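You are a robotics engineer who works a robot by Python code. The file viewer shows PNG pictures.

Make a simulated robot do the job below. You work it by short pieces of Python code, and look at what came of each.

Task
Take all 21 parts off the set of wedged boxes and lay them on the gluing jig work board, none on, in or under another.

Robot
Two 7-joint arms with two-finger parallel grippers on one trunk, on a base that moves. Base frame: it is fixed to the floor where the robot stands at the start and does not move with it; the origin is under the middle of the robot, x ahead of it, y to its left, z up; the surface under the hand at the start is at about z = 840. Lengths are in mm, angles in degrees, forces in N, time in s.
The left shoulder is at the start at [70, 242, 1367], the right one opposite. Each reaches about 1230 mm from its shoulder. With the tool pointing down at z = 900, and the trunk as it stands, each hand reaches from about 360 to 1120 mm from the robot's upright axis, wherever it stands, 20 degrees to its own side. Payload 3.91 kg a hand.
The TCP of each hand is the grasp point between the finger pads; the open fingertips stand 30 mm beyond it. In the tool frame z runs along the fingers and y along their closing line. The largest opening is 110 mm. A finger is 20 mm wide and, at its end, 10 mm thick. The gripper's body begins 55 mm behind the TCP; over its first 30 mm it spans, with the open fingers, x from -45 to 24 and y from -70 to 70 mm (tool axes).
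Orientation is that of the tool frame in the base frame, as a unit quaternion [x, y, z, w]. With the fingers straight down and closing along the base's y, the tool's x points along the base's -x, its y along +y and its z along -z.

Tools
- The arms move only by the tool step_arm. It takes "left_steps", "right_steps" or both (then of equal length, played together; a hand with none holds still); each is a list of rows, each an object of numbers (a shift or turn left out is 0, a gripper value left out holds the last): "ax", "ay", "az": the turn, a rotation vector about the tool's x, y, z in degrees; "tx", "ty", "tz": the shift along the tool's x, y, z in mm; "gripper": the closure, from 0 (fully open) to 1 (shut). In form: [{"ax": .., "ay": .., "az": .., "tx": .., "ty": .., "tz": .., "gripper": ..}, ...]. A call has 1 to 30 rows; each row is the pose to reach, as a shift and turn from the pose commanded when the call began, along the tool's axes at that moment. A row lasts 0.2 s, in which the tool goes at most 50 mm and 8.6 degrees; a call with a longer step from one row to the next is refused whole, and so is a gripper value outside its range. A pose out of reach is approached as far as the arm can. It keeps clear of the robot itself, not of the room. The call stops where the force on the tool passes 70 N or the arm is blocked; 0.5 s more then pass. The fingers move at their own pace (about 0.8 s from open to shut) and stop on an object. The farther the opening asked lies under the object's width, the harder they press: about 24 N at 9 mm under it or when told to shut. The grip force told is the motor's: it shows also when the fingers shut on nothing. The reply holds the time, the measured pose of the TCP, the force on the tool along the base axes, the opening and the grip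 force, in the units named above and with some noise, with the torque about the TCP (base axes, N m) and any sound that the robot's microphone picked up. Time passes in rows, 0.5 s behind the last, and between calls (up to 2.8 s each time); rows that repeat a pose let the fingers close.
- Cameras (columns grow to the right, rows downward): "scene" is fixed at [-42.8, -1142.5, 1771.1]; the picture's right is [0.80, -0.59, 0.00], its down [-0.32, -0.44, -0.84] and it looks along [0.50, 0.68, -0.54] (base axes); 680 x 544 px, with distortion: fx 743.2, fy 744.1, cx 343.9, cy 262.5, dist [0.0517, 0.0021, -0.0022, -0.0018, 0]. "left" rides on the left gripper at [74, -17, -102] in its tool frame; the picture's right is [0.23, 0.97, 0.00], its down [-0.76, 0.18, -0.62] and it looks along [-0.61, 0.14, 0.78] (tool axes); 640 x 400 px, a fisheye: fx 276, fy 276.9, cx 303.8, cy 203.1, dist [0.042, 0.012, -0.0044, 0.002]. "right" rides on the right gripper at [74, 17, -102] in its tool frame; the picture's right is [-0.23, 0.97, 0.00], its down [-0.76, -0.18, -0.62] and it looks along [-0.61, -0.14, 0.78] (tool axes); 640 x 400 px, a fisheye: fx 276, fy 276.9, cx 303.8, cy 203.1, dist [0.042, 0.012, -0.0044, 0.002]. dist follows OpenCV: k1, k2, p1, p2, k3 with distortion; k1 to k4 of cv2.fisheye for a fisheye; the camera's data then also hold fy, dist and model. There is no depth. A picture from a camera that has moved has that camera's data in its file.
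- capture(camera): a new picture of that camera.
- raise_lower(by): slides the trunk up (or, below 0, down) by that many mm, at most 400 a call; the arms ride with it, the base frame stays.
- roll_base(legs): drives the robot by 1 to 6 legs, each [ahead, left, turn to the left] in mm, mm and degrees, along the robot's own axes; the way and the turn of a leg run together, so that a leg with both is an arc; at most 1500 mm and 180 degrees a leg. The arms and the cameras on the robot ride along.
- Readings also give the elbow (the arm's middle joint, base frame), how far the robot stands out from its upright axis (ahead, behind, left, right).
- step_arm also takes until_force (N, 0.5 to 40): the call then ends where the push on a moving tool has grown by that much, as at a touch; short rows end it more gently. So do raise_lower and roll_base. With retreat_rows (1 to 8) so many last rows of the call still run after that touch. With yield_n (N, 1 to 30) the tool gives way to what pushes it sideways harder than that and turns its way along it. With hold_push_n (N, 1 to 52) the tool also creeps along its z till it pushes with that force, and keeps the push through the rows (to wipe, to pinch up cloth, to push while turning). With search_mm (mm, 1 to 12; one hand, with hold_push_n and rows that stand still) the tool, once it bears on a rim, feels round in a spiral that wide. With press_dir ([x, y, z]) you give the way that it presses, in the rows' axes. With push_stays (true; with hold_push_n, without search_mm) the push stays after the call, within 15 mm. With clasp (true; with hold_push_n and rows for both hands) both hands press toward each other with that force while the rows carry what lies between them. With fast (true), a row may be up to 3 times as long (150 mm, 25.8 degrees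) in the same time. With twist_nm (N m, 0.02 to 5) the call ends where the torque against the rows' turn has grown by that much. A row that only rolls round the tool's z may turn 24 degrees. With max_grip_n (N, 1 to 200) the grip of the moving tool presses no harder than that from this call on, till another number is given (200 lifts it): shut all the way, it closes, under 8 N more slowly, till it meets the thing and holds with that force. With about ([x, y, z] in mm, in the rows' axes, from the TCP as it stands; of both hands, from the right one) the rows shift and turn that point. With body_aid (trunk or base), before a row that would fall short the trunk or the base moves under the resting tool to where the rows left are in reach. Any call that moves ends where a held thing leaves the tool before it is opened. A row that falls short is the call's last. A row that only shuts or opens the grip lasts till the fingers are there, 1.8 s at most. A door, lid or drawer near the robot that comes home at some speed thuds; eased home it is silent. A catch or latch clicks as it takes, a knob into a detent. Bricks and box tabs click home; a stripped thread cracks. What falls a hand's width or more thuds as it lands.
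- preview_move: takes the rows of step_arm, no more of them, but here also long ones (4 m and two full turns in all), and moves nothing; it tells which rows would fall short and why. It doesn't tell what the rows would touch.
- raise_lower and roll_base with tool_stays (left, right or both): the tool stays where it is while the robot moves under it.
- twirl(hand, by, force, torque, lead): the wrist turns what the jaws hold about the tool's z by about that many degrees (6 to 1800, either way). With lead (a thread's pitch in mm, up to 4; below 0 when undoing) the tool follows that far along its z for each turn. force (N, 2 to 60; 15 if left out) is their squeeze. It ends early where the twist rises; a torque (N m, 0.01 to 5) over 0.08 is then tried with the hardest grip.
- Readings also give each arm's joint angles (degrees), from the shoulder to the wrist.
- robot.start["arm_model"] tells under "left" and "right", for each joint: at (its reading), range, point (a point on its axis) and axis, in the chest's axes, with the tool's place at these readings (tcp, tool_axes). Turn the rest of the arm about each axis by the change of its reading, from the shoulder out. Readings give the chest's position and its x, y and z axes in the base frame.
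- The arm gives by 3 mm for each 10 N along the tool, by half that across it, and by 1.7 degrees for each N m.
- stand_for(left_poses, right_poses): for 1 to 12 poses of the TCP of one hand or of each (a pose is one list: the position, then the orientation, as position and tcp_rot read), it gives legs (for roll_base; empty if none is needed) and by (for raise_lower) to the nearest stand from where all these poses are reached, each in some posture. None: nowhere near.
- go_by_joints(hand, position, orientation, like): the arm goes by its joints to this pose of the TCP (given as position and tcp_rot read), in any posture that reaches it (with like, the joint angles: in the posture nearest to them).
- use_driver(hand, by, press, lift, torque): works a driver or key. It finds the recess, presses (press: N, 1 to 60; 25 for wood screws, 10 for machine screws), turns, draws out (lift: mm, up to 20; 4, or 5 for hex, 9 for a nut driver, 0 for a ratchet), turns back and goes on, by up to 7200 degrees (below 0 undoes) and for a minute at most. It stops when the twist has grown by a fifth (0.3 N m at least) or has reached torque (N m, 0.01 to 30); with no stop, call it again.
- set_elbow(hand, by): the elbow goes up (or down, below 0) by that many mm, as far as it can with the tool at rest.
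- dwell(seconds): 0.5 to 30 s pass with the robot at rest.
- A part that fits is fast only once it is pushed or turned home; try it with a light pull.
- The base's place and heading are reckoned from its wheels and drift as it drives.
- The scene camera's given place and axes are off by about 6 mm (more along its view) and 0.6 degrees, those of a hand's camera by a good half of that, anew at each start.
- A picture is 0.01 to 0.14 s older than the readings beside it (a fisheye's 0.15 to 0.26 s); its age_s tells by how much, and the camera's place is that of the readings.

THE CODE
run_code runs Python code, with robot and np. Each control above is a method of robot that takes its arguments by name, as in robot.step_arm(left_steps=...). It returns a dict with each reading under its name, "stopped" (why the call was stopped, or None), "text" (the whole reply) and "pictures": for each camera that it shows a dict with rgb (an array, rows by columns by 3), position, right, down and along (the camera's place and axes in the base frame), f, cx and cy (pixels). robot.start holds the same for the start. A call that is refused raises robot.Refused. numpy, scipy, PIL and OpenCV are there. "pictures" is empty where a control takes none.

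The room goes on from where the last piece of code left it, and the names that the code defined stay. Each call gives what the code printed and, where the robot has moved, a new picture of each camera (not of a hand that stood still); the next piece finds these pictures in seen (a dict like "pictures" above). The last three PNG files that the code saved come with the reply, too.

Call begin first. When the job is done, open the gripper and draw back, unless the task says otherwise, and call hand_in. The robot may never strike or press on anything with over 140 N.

Request:
begin()

```text
The code runs in /workdir/runs/start0.
time: 0.0
left_position: [748.5, 241.8, 1057.3]
left_tcp_rot: [-0.001, 0.969, 0.002, 0.247]
left_contact_force: [-0.2, 0.4, 0.4]
left_ft_torque: [0.0, -0.03, -0.02]
left_grip_width: 109.9
left_grasp_force: 0.1
left_joint angles: [21.6, 12.4, -8.3, 118.9, 11.8, -109.1, 14.0]
left_elbow: [298.5, 353.7, 889.6]
right_position: [619.2, -404.6, 1219.4]
right_tcp_rot: [0.001, 1.0, 0.0, -0.001]
right_contact_force: [0.2, 0.4, 0.2]
right_ft_torque: [0.02, 0.0, -0.01]
right_grip_width: 110.2
right_grasp_force: 0.0
right_joint angles: [51.5, 66.5, -38.4, 122.8, -94.6, 110.4, -131.3]
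right_elbow: [274.7, -729.0, 1240.5]
trunk travel left (down, up): [-812.0, 128.0]
robot x, y, heading: [2.0, -0.2, 0.0]
stands out: [771.0, 270.0, 426.0, 829.0]
chest position: [9.5, -3.8, 1367.0]
chest axes: [[1.0, 0.0, -0.0076], [0.0, 1.0, 0.0025], [0.0076, -0.0025, 1.0]]
at 0 s; pictures: scene, right, left
```

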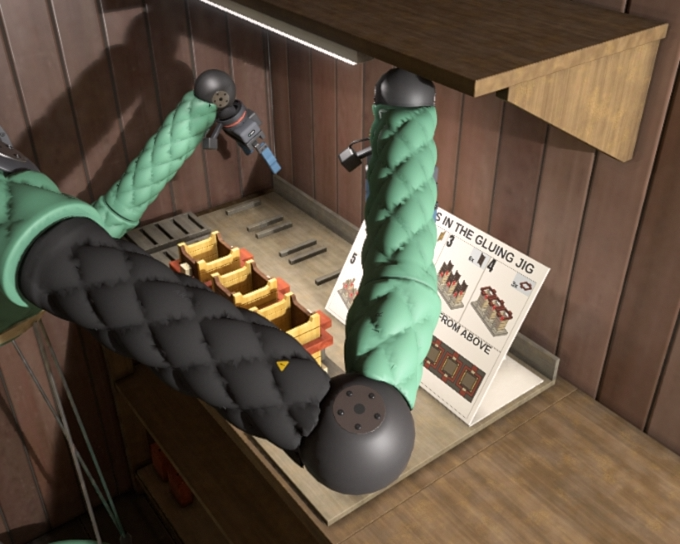

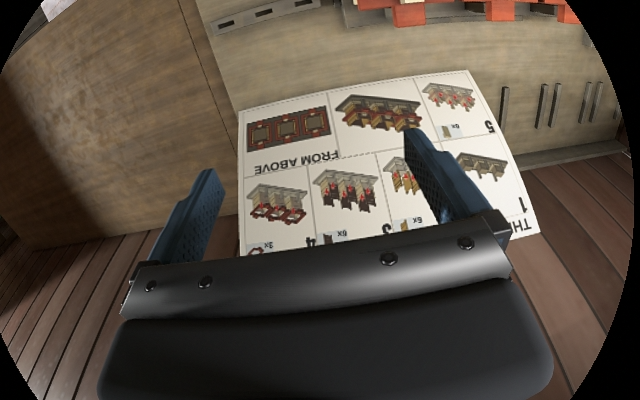

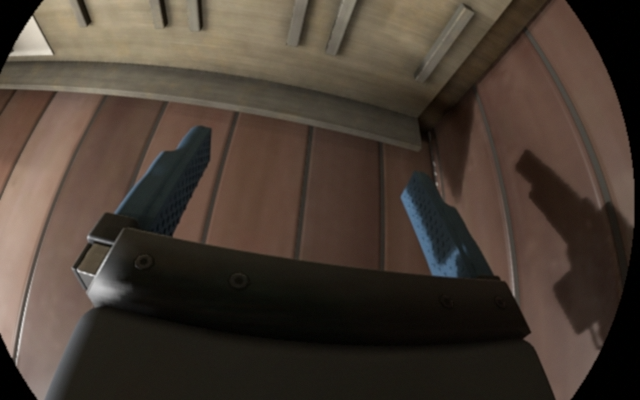

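```python
import json, os
from PIL import Image
s=robot.start
for k,v in s.items():
    if k not in('pictures','text'): print(k, v)
for c,p in s['pictures'].items():
    print(c,{k:(v if k!='rgb' else v.shape) for k,v in p.items()})
print(os.getcwd(), os.listdir('.'))
Image.fromarray(s['pictures']['scene']['rgb']).crop((100,160,580,540)).resize((1440,1140),Image.LANCZOS).save('a.png')
Image.fromarray(s['pictures']['right']['rgb']).rotate(180).crop((80,120,440,400)).resize((1440,1120),Image.LANCZOS).save('b.png')
```

```text
stopped None
time 0.0
left_position [748.5, 241.8, 1057.3]
left_tcp_rot [-0.001, 0.969, 0.002, 0.247]
left_contact_force [-0.2, 0.4, 0.4]
left_ft_torque [0.0, -0.03, -0.02]
left_grip_width 109.9
left_grasp_force 0.1
left_joint angles [21.6, 12.4, -8.3, 118.9, 11.8, -109.1, 14.0]
left_elbow [298.5, 353.7, 889.6]
right_position [619.2, -404.6, 1219.4]
right_tcp_rot [0.001, 1.0, 0.0, -0.001]
right_contact_force [0.2, 0.4, 0.2]
right_ft_torque [0.02, 0.0, -0.01]
right_grip_width 110.2
right_grasp_force 0.0
right_joint angles [51.5, 66.5, -38.4, 122.8, -94.6, 110.4, -131.3]
right_elbow [274.7, -729.0, 1240.5]
trunk travel left (down, up) [-812.0, 128.0]
robot x, y, heading [2.0, -0.2, 0.0]
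stands out [771.0, 270.0, 426.0, 829.0]
chest position [9.5, -3.8, 1367.0]
chest axes [[1.0, 0.0, -0.0076], [0.0, 1.0, 0.0025], [0.0076, -0.0025, 1.0]]
arm_model {'left': {'at': [21.57, 12.43, -8.35, 118.85, 11.82, -109.11, 14.02], 'range': [[-66.0, 170.0], [-23.0, 147.0], [-147.0, 147.0], [2.0, 144.0], [-164.0, 164.0], [-115.0, 115.0], [-172.0, 172.0]], 'point': [[59.7, 159.3, 0.8], [59.7, 246.0, 0.6], [119.0, 280.5, -146.4], [292.0, 355.9, -476.7], [422.3, 324.2, -382.3], [638.6, 247.4, -132.2], [665.7, 247.2, -180.1]], 'axis': [[0.0, -1.0, 0.0025], [0.9272, 0.0009, 0.3746], [-0.3659, -0.213, 0.906], [-0.0548, -0.9668, -0.2495], [-0.6372, 0.2262, -0.7368], [-0.2111, -0.9706, -0.1154], [-0.4918, 0.0034, 0.8707]], 'slides': [False, False, False, False, False, False, False], 'tcp': [732.1, 246.8, -297.6], 'tool_axes': [[-0.8707, -0.0017, -0.4918], [0.0002, 1.0, -0.0038], [0.4918, -0.0034, -0.8707]]}, 'right': {'at': [51.48, 66.46, -38.44, 122.77, -94.63, 110.42, -131.28], 'range': [[-66.0, 170.0], [-23.0, 147.0], [-147.0, 147.0], [2.0, 144.0], [-164.0, 164.0], [-115.0, 115.0], [-172.0, 172.0]], 'point': [[59.6, -152.4, 1.6], [59.6, -239.0, 1.8], [110.6, -387.9, -37.8], [264.2, -725.9, -120.4], [390.7, -636.8, -66.1], [598.9, -397.2, 54.2], [599.7, -397.4, -0.8]], 'axis': [[0.0, -1.0, 0.0025], [-0.6169, -0.002, -0.7871], [0.3143, -0.9174, -0.2441], [-0.1816, -0.3105, 0.9331], [0.6134, 0.7059, 0.3543], [-0.7514, 0.6597, -0.0134], [0.0138, -0.0045, -0.9999]], 'slides': [False, False, False, False, False, False, False], 'tcp': [601.6, -398.0, -135.8], 'tool_axes': [[-0.9999, -0.0001, -0.0138], [0.0, 1.0, -0.0045], [0.0138, -0.0045, -0.9999]]}}
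scene {'position': array([  -42.8, -1142.5,  1771.1]), 'right': array([ 0.8038, -0.5949,  0.    ]), 'down': array([-0.3225, -0.4358, -0.8403]), 'along': array([ 0.4999,  0.6754, -0.5422]), 'f': 743.2, 'cx': 343.9, 'cy': 262.5, 'fy': 744.1, 'dist': array([ 0.0517,  0.0021, -0.0022, -0.0018,  0.    ]), 'model': 'radial', 'age_s': 0.037, 'rgb': (544, 680, 3)}
right {'position': array([ 546.5, -385.7, 1320.1]), 'right': array([2.266e-01, 9.740e-01, 8.000e-04]), 'down': array([ 0.7628, -0.178 ,  0.6216]), 'along': array([ 0.6056, -0.1402, -0.7833]), 'f': 276.0, 'cx': 303.8, 'cy': 203.1, 'fy': 276.9, 'dist': array([ 0.042 ,  0.012 , -0.0044,  0.002 ]), 'model': 'fisheye', 'age_s': 0.187, 'rgb': (400, 640, 3)}
left {'position': array([ 634.5,  225. , 1111.5]), 'right': array([-0.2003,  0.9738, -0.1078]), 'down': array([0.3702, 0.1771, 0.9119]), 'along': array([ 0.9071,  0.1428, -0.396 ]), 'f': 276.0, 'cx': 303.8, 'cy': 203.1, 'fy': 276.9, 'dist': array([ 0.042 ,  0.012 , -0.0044,  0.002 ]), 'model': 'fisheye', 'age_s': 0.23, 'rgb': (400, 640, 3)}
/workdir/runs/start0 ['now.json', '.link', '.new', '.mark', '.shown', 'printed.txt', 'pics']
at 0 s; pictures: a.png, b.png
```

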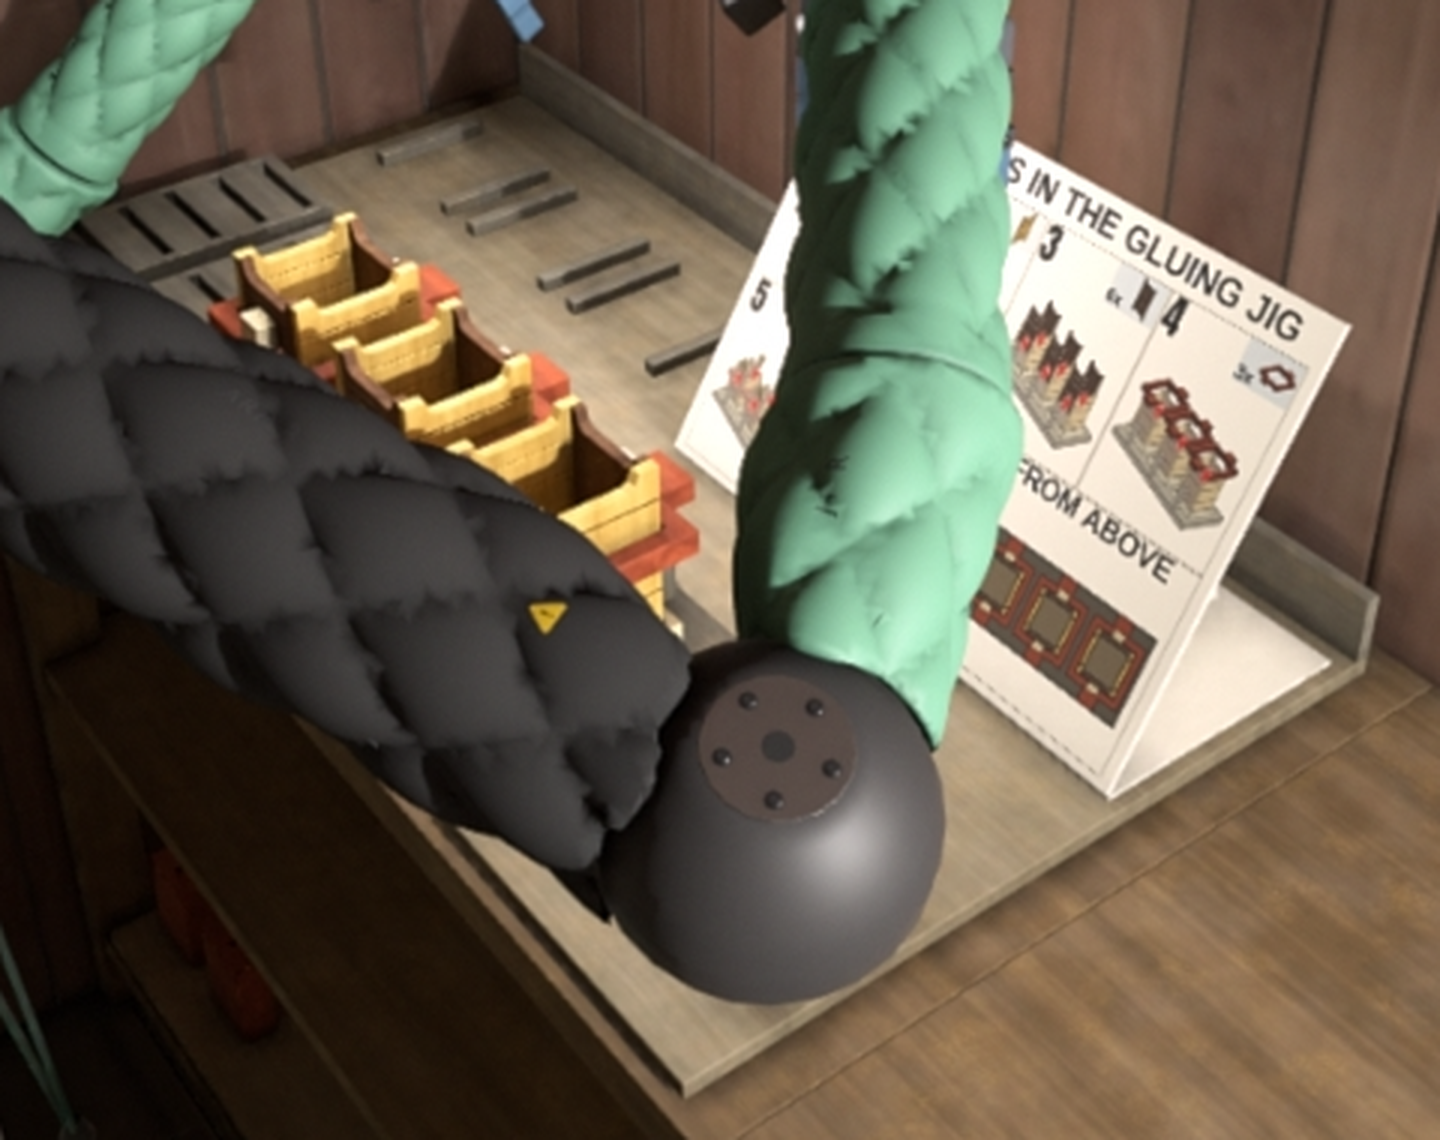

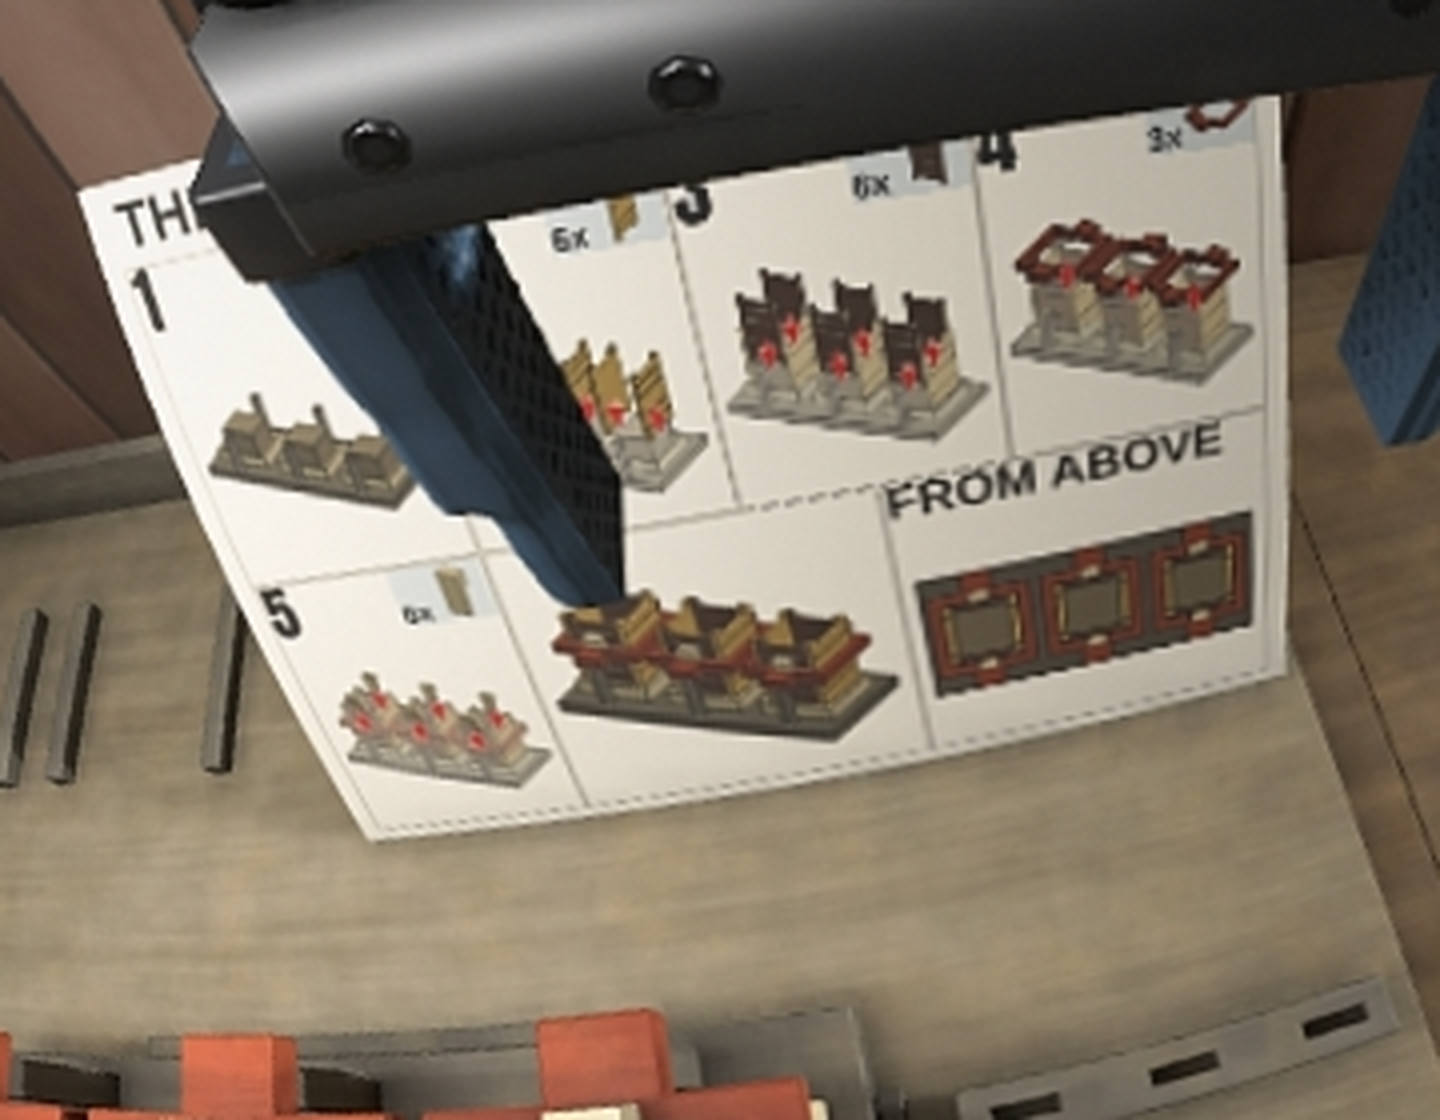

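```python
import cv2, time
from scipy.spatial.transform import Rotation as Rot, Slerp
from PIL import ImageDraw
np.set_printoptions(precision=1, suppress=True, linewidth=150)
def camR(p):
    R=np.stack([p['right'],p['down'],p['along']],1).astype(float)
    u,_,vt=np.linalg.svd(R); return u@vt
def Kof(p): return np.array([[p['f'],0,p['cx']],[0,p['fy'],p['cy']],[0,0,1.]])
def proj(p,X):
    X=np.asarray(X,float); sh=X.shape[:-1]; X=X.reshape(-1,3)
    c=(X-p['position'])@camR(p)
    d=p['dist']
    if p['model']=='fisheye':
        r=np.hypot(c[:,0],c[:,1])+1e-12; th=np.arctan2(r,c[:,2])
        td=th*(1+d[0]*th**2+d[1]*th**4+d[2]*th**6+d[3]*th**8)
        x=c[:,0]/r*td; y=c[:,1]/r*td
    else:
        a=c[:,0]/c[:,2]; b=c[:,1]/c[:,2]; r2=a*a+b*b
        k=1+d[0]*r2+d[1]*r2**2+d[4]*r2**3
        x=a*k+2*d[2]*a*b+d[3]*(r2+2*a*a); y=b*k+d[2]*(r2+2*b*b)+2*d[3]*a*b
    return np.stack([p['f']*x+p['cx'],p['fy']*y+p['cy']],1).reshape(sh+(2,))
def ray(p,uv):
    uv=np.asarray(uv,float); sh=uv.shape[:-1]; uv=uv.reshape(-1,2)
    d=p['dist']
    if p['model']=='fisheye':
        x=(uv[:,0]-p['cx'])/p['f']; y=(uv[:,1]-p['cy'])/p['fy']; td=np.hypot(x,y)+1e-12; th=td.copy()
        for i in range(15):
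            f=th*(1+d[0]*th**2+d[1]*th**4+d[2]*th**6+d[3]*th**8)-td
            th-=f/(1+3*d[0]*th**2+5*d[1]*th**4+7*d[2]*th**6+9*d[3]*th**8)
        c=np.stack([x/td*np.sin(th),y/td*np.sin(th),np.cos(th)],1)
    else:
        n=cv2.undistortPoints(uv.reshape(-1,1,2),Kof(p),np.array(d,float)).reshape(-1,2)
        c=np.c_[n,np.ones(len(n))]; c/=np.linalg.norm(c,axis=1)[:,None]
    return (c@camR(p).T).reshape(sh+(3,))
def hit(p,uv,val,ax=2):
    r=ray(p,uv); t=(val-p['position'][ax])/r[...,ax]
    return p['position']+r*t[...,None]
def tri(obs):
    A=np.zeros((3,3));b=np.zeros(3)
    for p,uv in obs:
        r=ray(p,uv);M=np.eye(3)-np.outer(r,r);A+=M;b+=M@p['position']
    X=np.linalg.solve(A,b)
    return X,[float(np.round(np.linalg.norm(proj(p,X)-uv),1)) for p,uv in obs]
S0=s['pictures']['scene']
for n,uv in dict(near_right=(329,523),far_right=(554,385),far_left=(273,192),cardL=(326,308),cardR=(470,426),box=(320,370)).items():
    print(n,hit(S0,uv,840))
for xw in (900,950):
    print('shelf back',hit(S0,(665,27),xw,0),hit(S0,(628,160),xw,0))
P=hit(S0,(665,27),930,0)
print(hit(S0,(475,82),P[2]),hit(S0,(355,62),P[2]-30),hit(S0,(205,2),P[2]-30))
```

```text
near_right [ 371.5 -545.8  840. ]
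far_right [ 879.1 -545.4  840. ]
far_left [870.5 413.4 840. ]
cardL [ 680.1 -102.3  840. ]
cardR [ 681.7 -528.6  840. ]
box [ 557.1 -256.3  840. ]
shelf back [ 900.  -585.2 1490.7] [ 900.  -577.3 1296.3]
shelf back [ 950.  -555.7 1475.8] [ 950.  -547.3 1271.1]
[ 569.8 -566.4 1481.7] [ 560.  -353.4 1451.7] [ 545.8   47.4 1451.7]
at 0 s; pictures: none, as the robot has not moved
```

```python
ST=dict(robot.start)
def upd(r):
    for k,v in r.items():
        if k!='pictures': ST[k]=v
    return r
def pose(h): return np.array(ST[h+'_position'],float),Rot.from_quat(ST[h+'_tcp_rot'])
DOWN=Rot.from_quat([0,1,0,0])
def ori(yaw=0,pitch=0,roll=0):
    # yaw about base z; pitch>0 : fingers point toward the camera-opposite side (ahead at yaw 0); roll about ahead axis
    return Rot.from_euler('z',yaw,degrees=True)*Rot.from_euler('x',roll,degrees=True)*Rot.from_euler('y',-pitch,degrees=True)*DOWN
def rows_for(h,wps,step=40,astep=7.5,grip=None,hold=0):
    p0,R0=pose(h); rows=[]; pa,Ra=p0,R0
    for w in wps:
        pb=np.array(w[0],float) if w[0] is not None else pa; Rb=w[1] if w[1] is not None else Ra
        st=w[2] if len(w)>2 else step
        dr=(Ra.inv()*Rb).as_rotvec()
        n=max(1,int(np.ceil(max(np.linalg.norm(pb-pa)/st,np.degrees(np.linalg.norm(dr))/astep))))
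        for i in range(1,n+1):
            p=pa+(pb-pa)*i/n; R=Ra*Rot.from_rotvec(dr*i/n)
            t=R0.inv().apply(p-p0); a=np.degrees((R0.inv()*R).as_rotvec())
            row=dict(tx=t[0],ty=t[1],tz=t[2],ax=a[0],ay=a[1],az=a[2])
            if grip is not None: row['gripper']=grip
            rows.append({k:float(v) for k,v in row.items()})
        pa,Ra=pb,Rb
    rows+= [dict(rows[-1]) for _ in range(hold)]
    return rows
def rep(h,r=None):
    p,R=pose(h)
    print(h,'t',ST['time'],'p',p,'z',np.round(R.apply([0,0,1]),3).tolist(),'y',np.round(R.apply([0,1,0]),3).tolist(),'F',ST[h+'_contact_force'],'T',ST[h+'_ft_torque'],'w',ST[h+'_grip_width'],'g',ST[h+'_grasp_force'],'stop',ST.get('stopped'))
    if r is not None:
        extra=[l for l in r['text'].split('\n') if not l.startswith(('time','left_','right_','trunk travel','robot x','stands out','chest'))]
        if extra: print('   >>',extra)
def mv(h,pos=None,R=None,step=40,grip=None,hold=0,quiet=False,astep=7.5,**kw):
    for _ in range(6):
        rows=rows_for(h,[(pos,R)],step,astep,grip,hold)
        if len(rows)<=30:
            r=upd(robot.step_arm(**{h+'_steps':rows},**kw)); break
        r=upd(robot.step_arm(**{h+'_steps':rows[:min(30,len(rows)-1-hold) or 1]},**kw))
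        if r['stopped']: break
    if not quiet or r['stopped']: rep(h,r)
    return r
def path(h,wps,step=40,grip=None,hold=0,quiet=False,**kw):
    r=upd(robot.step_arm(**{h+'_steps':rows_for(h,wps,step,7.5,grip,hold)},**kw))
    if not quiet or r['stopped']: rep(h,r)
    return r
def prev(h,wps):
    r=robot.preview_move(**{h+'_steps':rows_for(h,wps,step=150,astep=25)}); print(r['text']); return r
def cap(c):
    r=robot.capture(camera=c); upd(r); return r['pictures'][c]
def joints(h): print(h,ST[h+'_joint angles'],'elbow',ST[h+'_elbow'])
prev('right',[((450,-300,1150),ori(0,0))])
prev('left',[((600,240,1100),ori(0,10)),((480,200,1120),ori(0,0))])
```

```text
right hand would fall short: row 2 (row 2: joint 4 at its end (1 is at the shoulder); short by 13.0 mm and 0.0 degrees; the last pose is in reach with the trunk moved by 100.0 mm; with body_aid the robot looks for a place from which the rows are in reach)
every row is in reach
at 0 s; pictures: scene
```

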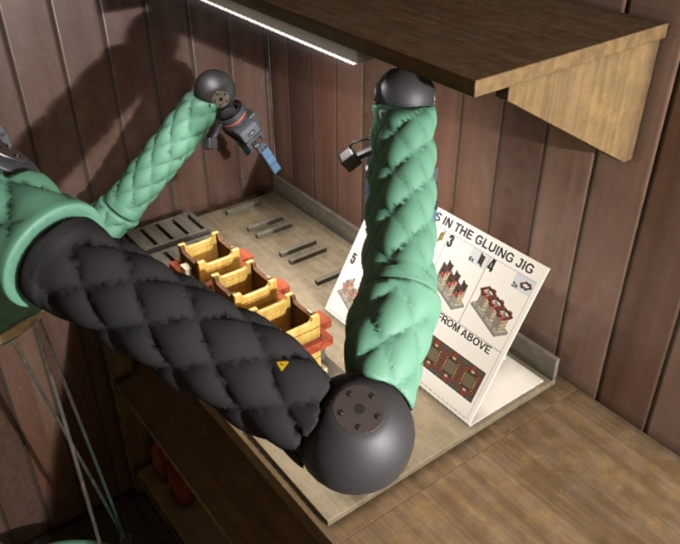

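```python
prev('right',[((540,-330,1150),ori(0,-15))])
r=mv('right',(540,-330,1150),ori(0,-15)); joints('right')
```

```text
every row is in reach
right t 1.9 p [ 540.8 -329.1 1150.5] z [-0.26, 0.002, -0.966] y [0.0, 1.0, 0.002] F [0.2, 0.9, -0.3] T [0.01, -0.01, -0.04] w 110.2 g 0.1 stop None
   >> ["right joints allow a turn about the tool's z of: [290.0, -50.0]"]
right [60.4, 66.9, -59.2, 128.9, -83.9, 106.8, -118.6] elbow [287.1, -726.4, 1261.9]
at 2 s; pictures: scene, right
```

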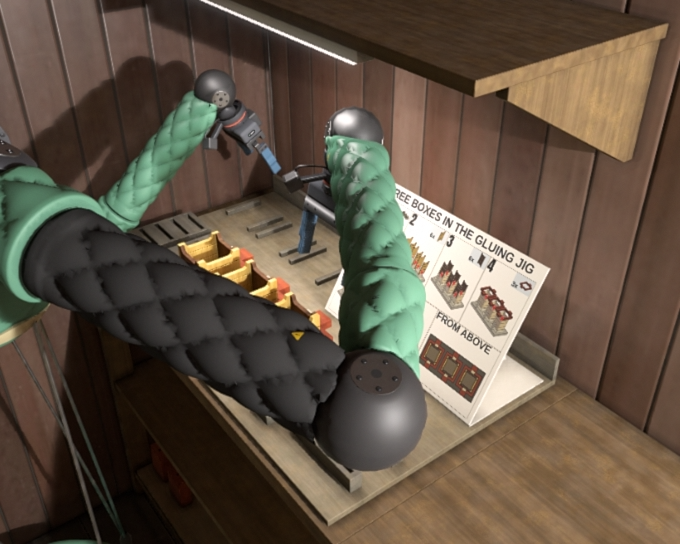

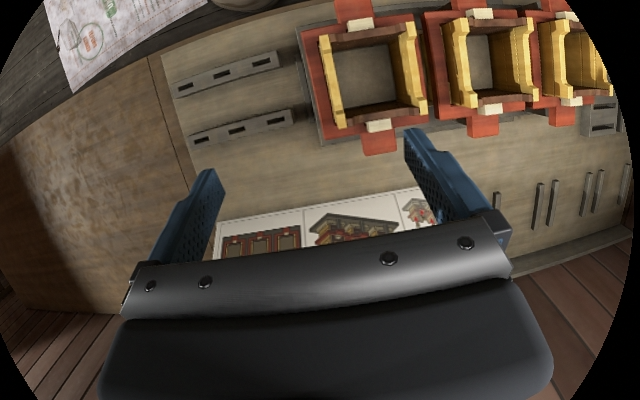

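```python
def ortho(p,z,xr,yr,sc=3,grid=20,name=None,ax=2,marks=None):
    # top view: up=+x, left=+y  (ax=2).  ax=0: plane x=z, xr is z-range; ax=1: plane y=z, xr is z range, yr is x range (left = +x)
    H=int((xr[1]-xr[0])*sc);W=int((yr[1]-yr[0])*sc)
    a=xr[1]-(np.arange(H)+.5)/sc; b=yr[1]-(np.arange(W)+.5)/sc
    A,B=np.meshgrid(a,b,indexing='ij'); C=np.full_like(A,z)
    X=np.stack({2:(A,B,C),0:(C,B,A),1:(B,C,A)}[ax],-1)
    uv=proj(p,X).astype(np.float32)
    im=cv2.remap(p['rgb'],uv[...,0],uv[...,1],cv2.INTER_CUBIC)
    im=Image.fromarray(im); d=ImageDraw.Draw(im,'RGBA')
    if grid:
        for v in np.arange(np.ceil(xr[0]/grid)*grid,xr[1],grid):
            y=(xr[1]-v)*sc; d.line([(0,y),(W,y)],fill=(0,255,255,70)); d.text((2,y-11),'%d'%v,fill=(0,255,255,255))
        for v in np.arange(np.ceil(yr[0]/grid)*grid,yr[1],grid):
            x=(yr[1]-v)*sc; d.line([(x,0),(x,H)],fill=(0,255,255,70)); d.text((x+2,2),'%d'%v,fill=(0,255,255,255))
    for m in marks or []:
        pts=[((yr[1]-q[1])*sc,(xr[1]-q[0])*sc) for q in m]
        if len(pts)==1: x,y=pts[0]; d.ellipse([x-3,y-3,x+3,y+3],outline=(0,255,0,255))
        else: d.line(pts+[pts[0]],fill=(0,255,0,255))
    if name: im.save(name)
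    return im
def crop(p,box,k,name=None,tick=10,pts=None,polys=None):
    x0,y0,x1,y1=box
    im=Image.fromarray(p['rgb']).crop(box).resize(((x1-x0)*k,(y1-y0)*k),Image.BICUBIC); d=ImageDraw.Draw(im,'RGBA')
    f=lambda q:((q[0]+.5-x0)*k,(q[1]+.5-y0)*k)
    if tick:
        for u in range(-(-x0//tick)*tick,x1,tick):
            x=f((u,0))[0]; d.line([(x,0),(x,8)],fill=(0,255,255)); 
            if (u//tick)%2==0: d.text((x+2,8),str(u),fill=(0,255,255))
        for v in range(-(-y0//tick)*tick,y1,tick):
            y=f((0,v))[1]; d.line([(0,y),(8,y)],fill=(0,255,255))
            if (v//tick)%2==0: d.text((10,y-5),str(v),fill=(0,255,255))
    for X in pts if pts is not None else []:
        x,y=f(proj(p,X)); d.ellipse([x-3,y-3,x+3,y+3],outline=(0,255,0))
    for P in polys or []:
        P=np.array(P,float); Q=np.concatenate([np.linspace(P[i],P[(i+1)%len(P)],8) for i in range(len(P))])
        d.line([f(q) for q in proj(p,Q)],fill=(0,255,0,200))
    if name: im.save(name)
    return im
V={}
V['a']=cap('right')
mv('right',(540,-130,1150),ori(0,-15)); V['b']=cap('right')
mv('right',(540,20,1150),ori(0,-15)); V['c']=cap('right'); joints('right')
ortho(V['a'],840,(340,760),(-600,-100),2.5,50,'a.png')
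ortho(V['b'],840,(340,900),(-400,200),2.2,50,'b.png')
ortho(V['c'],840,(340,900),(-150,470),2.2,50,'c.png')
```

```text
right t 3.5 p [ 539.2 -128.6 1149.9] z [-0.26, 0.002, -0.966] y [0.0, 1.0, 0.002] F [-0.1, -0.1, 0.3] T [0.01, 0.02, -0.01] w 110.2 g 0.0 stop None
   >> ["right joints allow a turn about the tool's z of: [270.0, -70.0]"]
right t 5.3 p [ 539.9   19.  1149.2] z [-0.256, -0.008, -0.967] y [-0.003, 1.0, -0.008] F [1.0, -0.6, -0.3] T [-0.01, 0.02, 0.01] w 110.2 g 0.0 stop None
   >> ["right joints allow a turn about the tool's z of: [260.0, -80.0]", 'the left forearm leant on something, up to 16 N']
right [77.9, 29.3, -80.8, 121.8, -83.0, 98.0, -86.8] elbow [550.8, -473.4, 1270.8]
at 5 s; pictures: scene, right, a.png, b.png, c.png
```

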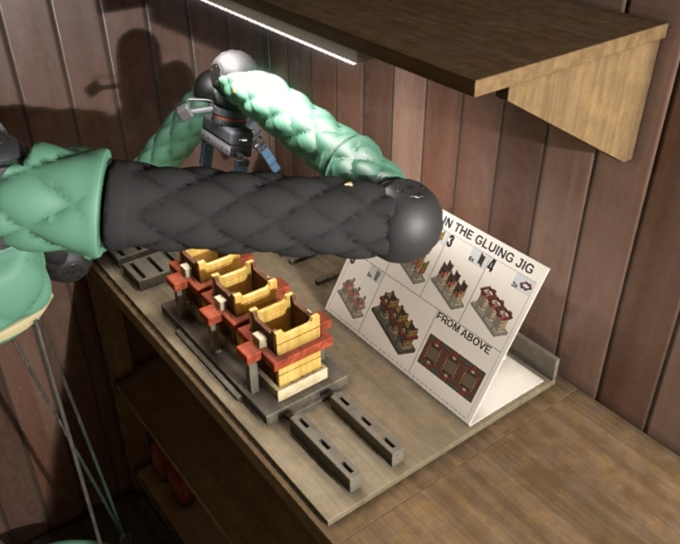

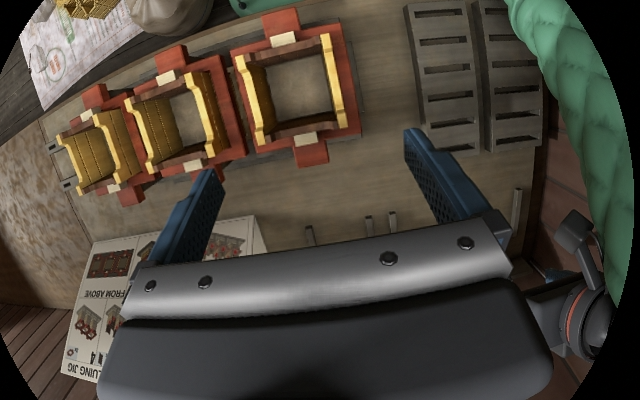

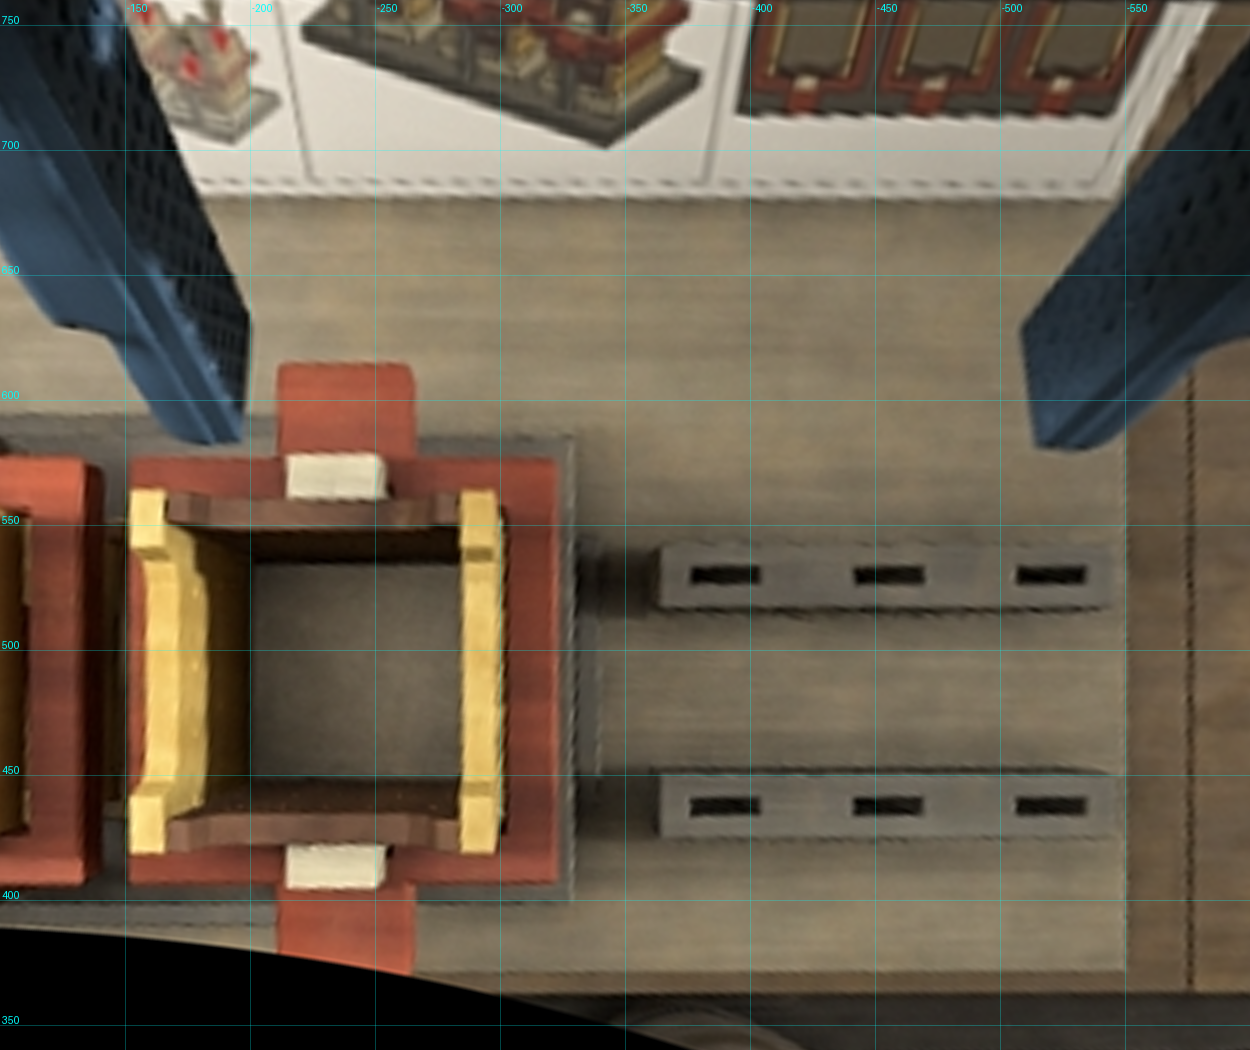

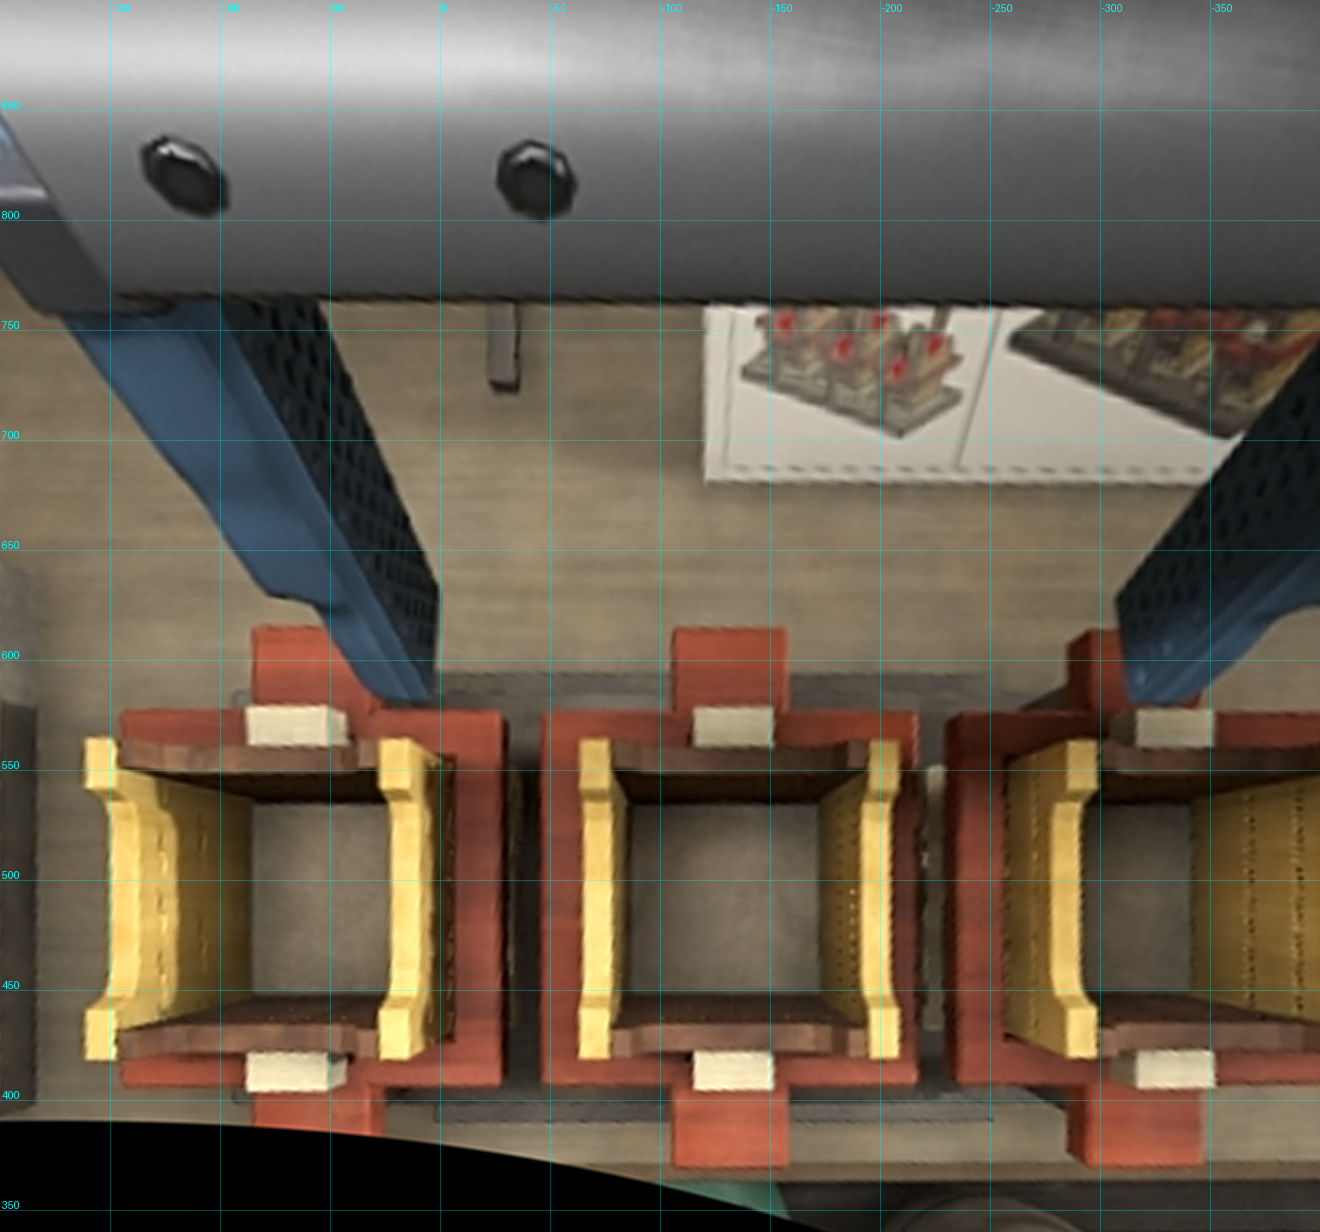

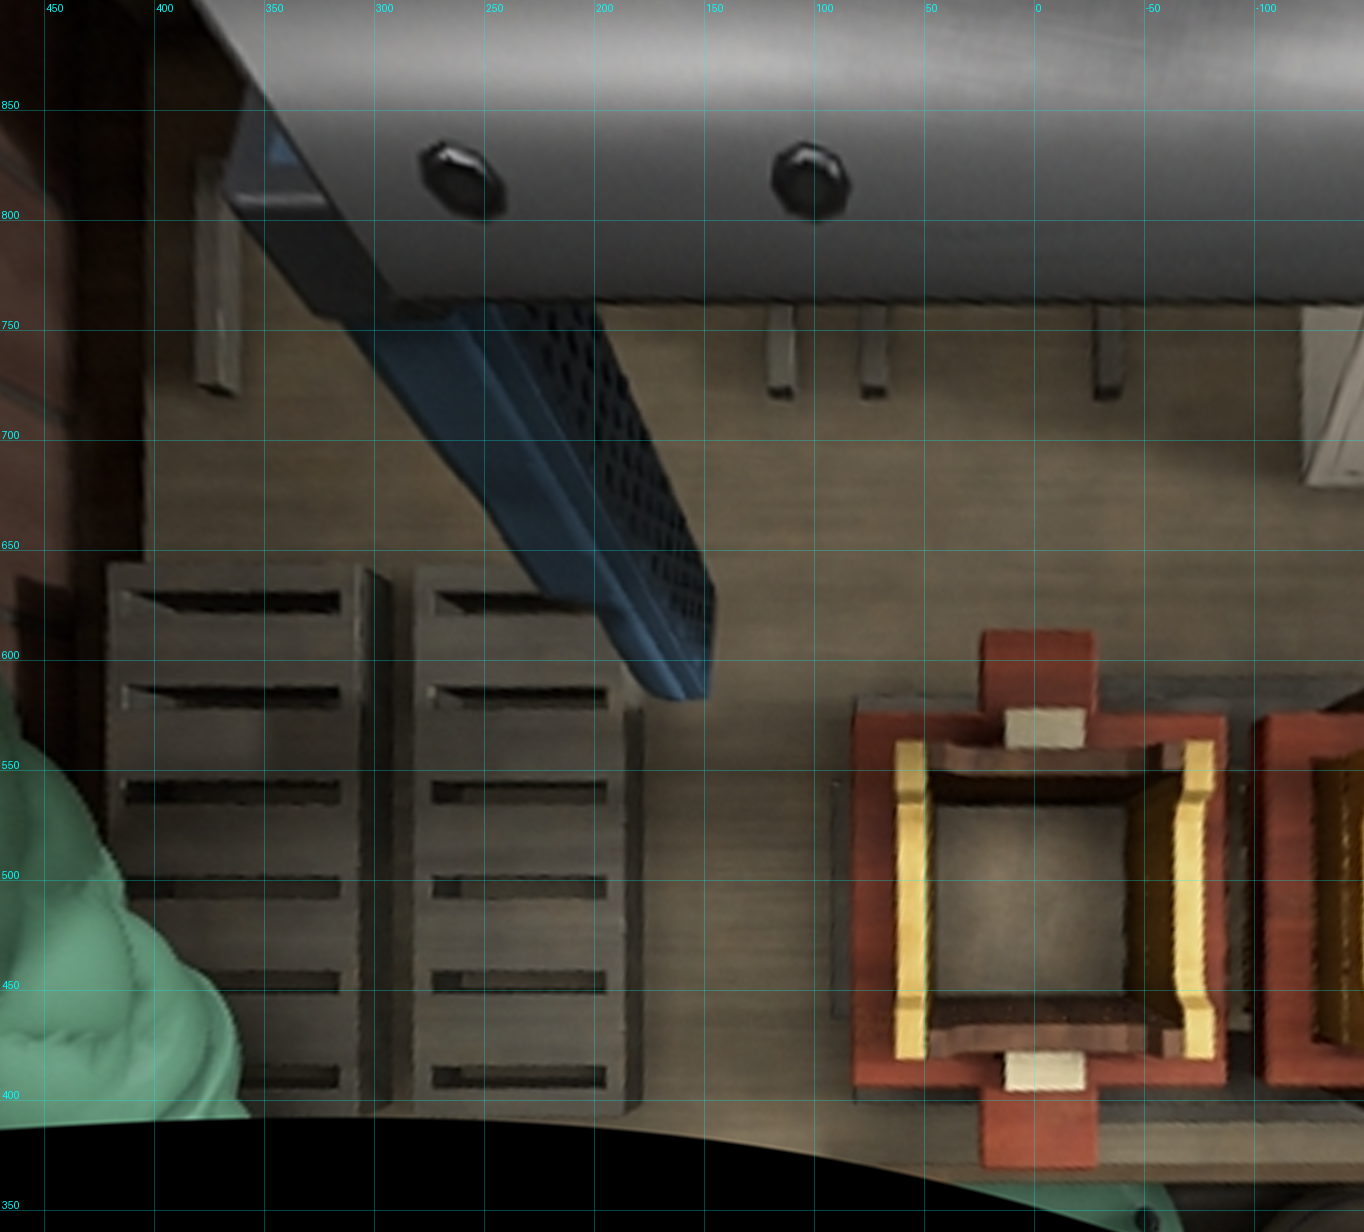

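```python
print(ST['text'])
rep('left'); joints('left')
Sc=seen['scene']
crop(Sc,(60,180,440,520),4,'a.png')
```

```text
taken
left t 5.3 p [ 748.1  243.3 1058.3] z [0.477, 0.002, -0.879] y [-0.0, 1.0, 0.002] F [0.1, 0.3, 0.7] T [-0.03, 0.0, 0.0] w 109.9 g 0.1 stop None
left [21.5, 12.4, -8.6, 119.1, 11.6, -109.2, 14.2] elbow [299.4, 352.0, 889.4]
at 5 s; pictures: a.png
```

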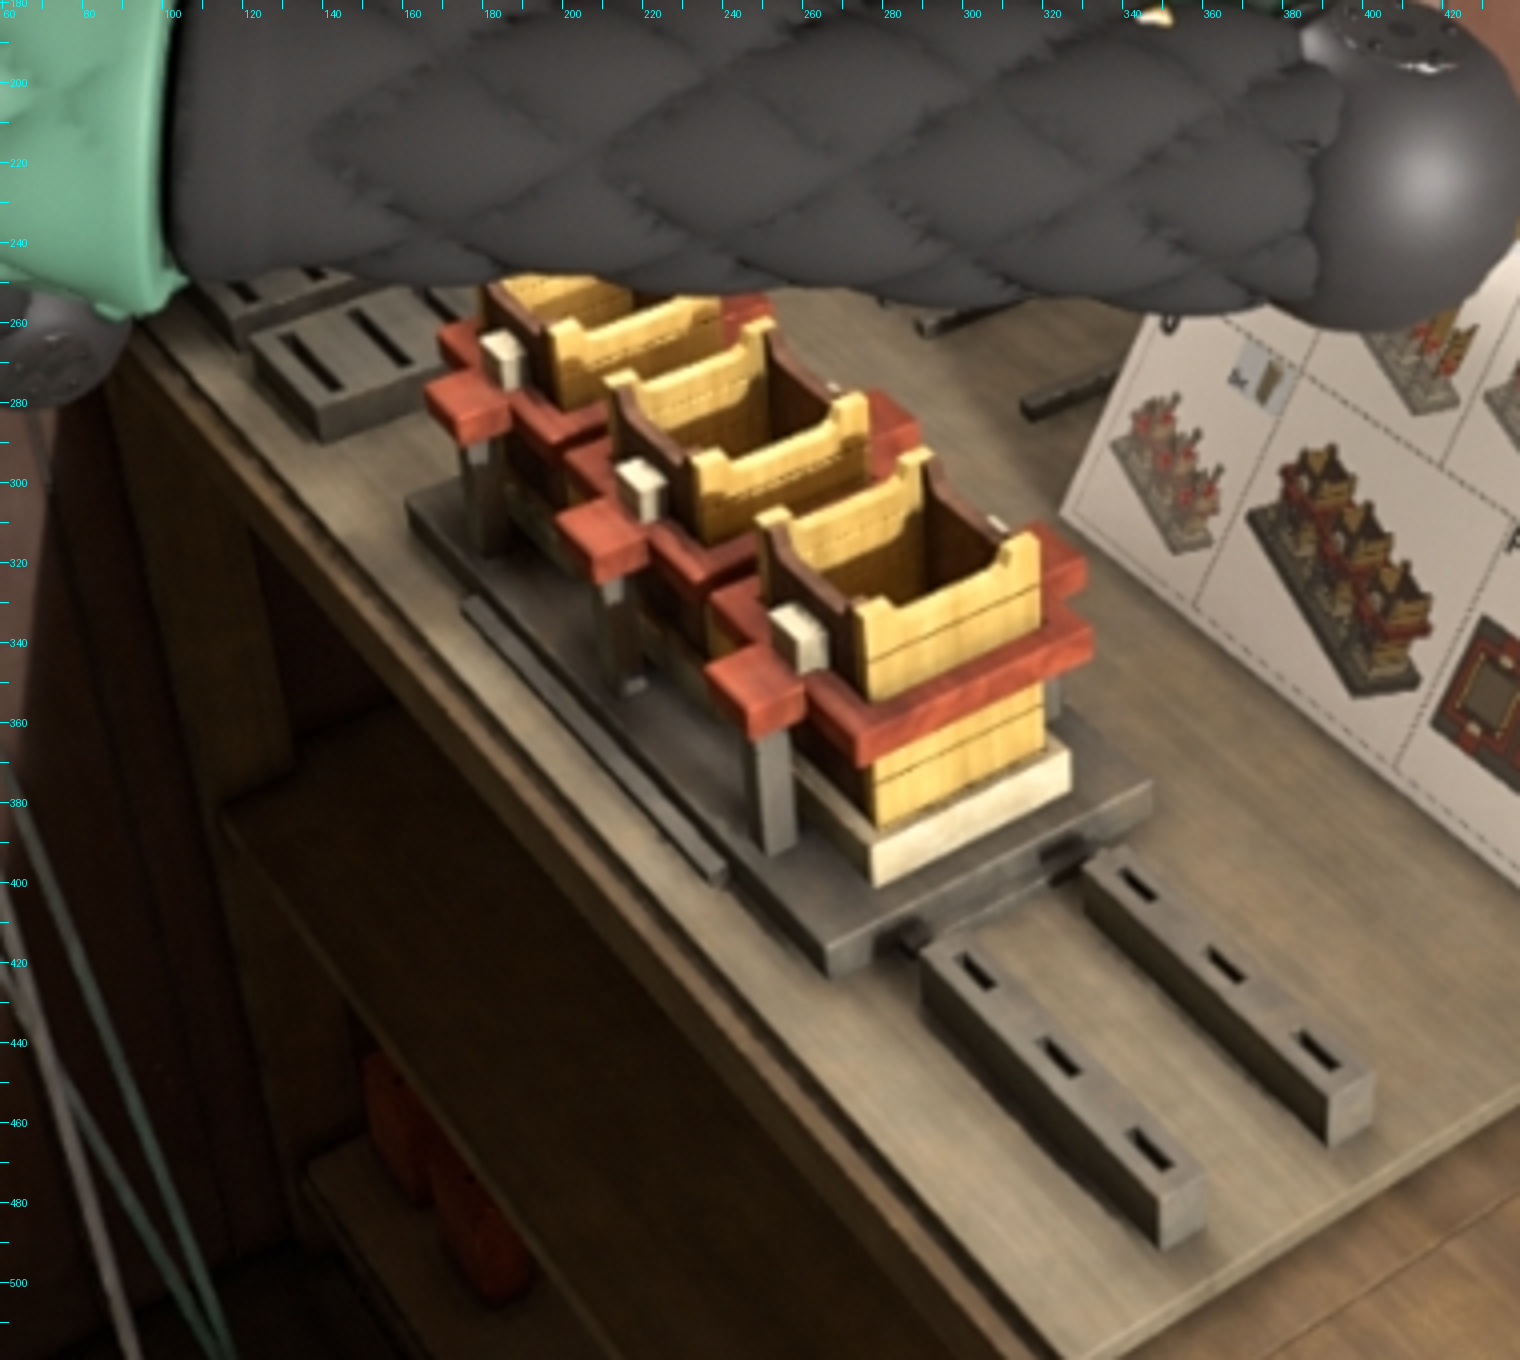

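```python
mv('right',(520,-250,1150),ori(0,-15))
mv('right',(480,-420,1150),ori(0,-35)); joints('right')
V['d']=cap('right')
ortho(V['d'],0,(-700,500),(-1100,600),0.8,100,'a.png')
print(robot.dwell(seconds=0.5)['text'])
```

```text
right t 7.3 p [ 519.2 -249.7 1147.3] z [-0.254, -0.0, -0.967] y [-0.002, 1.0, 0.0] F [1.0, -0.2, -0.6] T [-0.01, -0.02, -0.02] w 110.2 g 0.0 stop None
   >> ["right joints allow a turn about the tool's z of: [280.0, -60.0]"]
right t 9.5 p [ 478.3 -419.7 1149.4] z [-0.577, 0.008, -0.816] y [0.002, 1.0, 0.008] F [-0.3, 0.2, 0.5] T [-0.02, 0.03, 0.0] w 110.2 g 0.1 stop None
   >> ["right joints allow a turn about the tool's z of: [300.0, -40.0]"]
right [73.4, 77.7, -78.6, 125.8, -68.5, 110.6, -127.4] elbow [218.3, -764.3, 1329.3]
time: 10.0
left_position: [747.9, 242.5, 1058.4]
left_tcp_rot: [0.0, 0.969, 0.002, 0.246]
left_contact_force: [-0.6, 0.4, 1.0]
left_mean force: [-0.01, 0.02, 0.13]
left_ft_torque: [-0.01, -0.01, 0.02]
left_grip_width: 109.9
left_grasp_force: 0.0
left_joint angles: [21.6, 12.4, -8.4, 118.8, 11.8, -109.2, 14.0]
left_elbow: [297.5, 354.1, 890.1]
right_position: [478.4, -419.8, 1149.7]
right_tcp_rot: [0.0, 0.953, 0.004, -0.303]
right_contact_force: [-0.6, -0.2, 0.4]
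right_mean force: [-0.23, -0.33, 0.34]
right_ft_torque: [0.0, 0.02, 0.0]
right_grip_width: 110.2
right_grasp_force: 0.0
right_joint angles: [73.4, 77.7, -78.6, 125.8, -68.5, 110.7, -127.5]
right_elbow: [218.3, -764.3, 1329.3]
trunk travel left (down, up): [-812.0, 128.0]
robot x, y, heading: [2.0, -0.2, 0.0]
stands out: [771.0, 270.0, 426.0, 853.0]
chest position: [9.8, -4.7, 1365.8]
chest axes: [[1.0, 0.0, -0.0071], [0.0, 1.0, 0.0028], [0.0071, -0.0028, 1.0]]
at 10 s; pictures: scene, right, a.png
```

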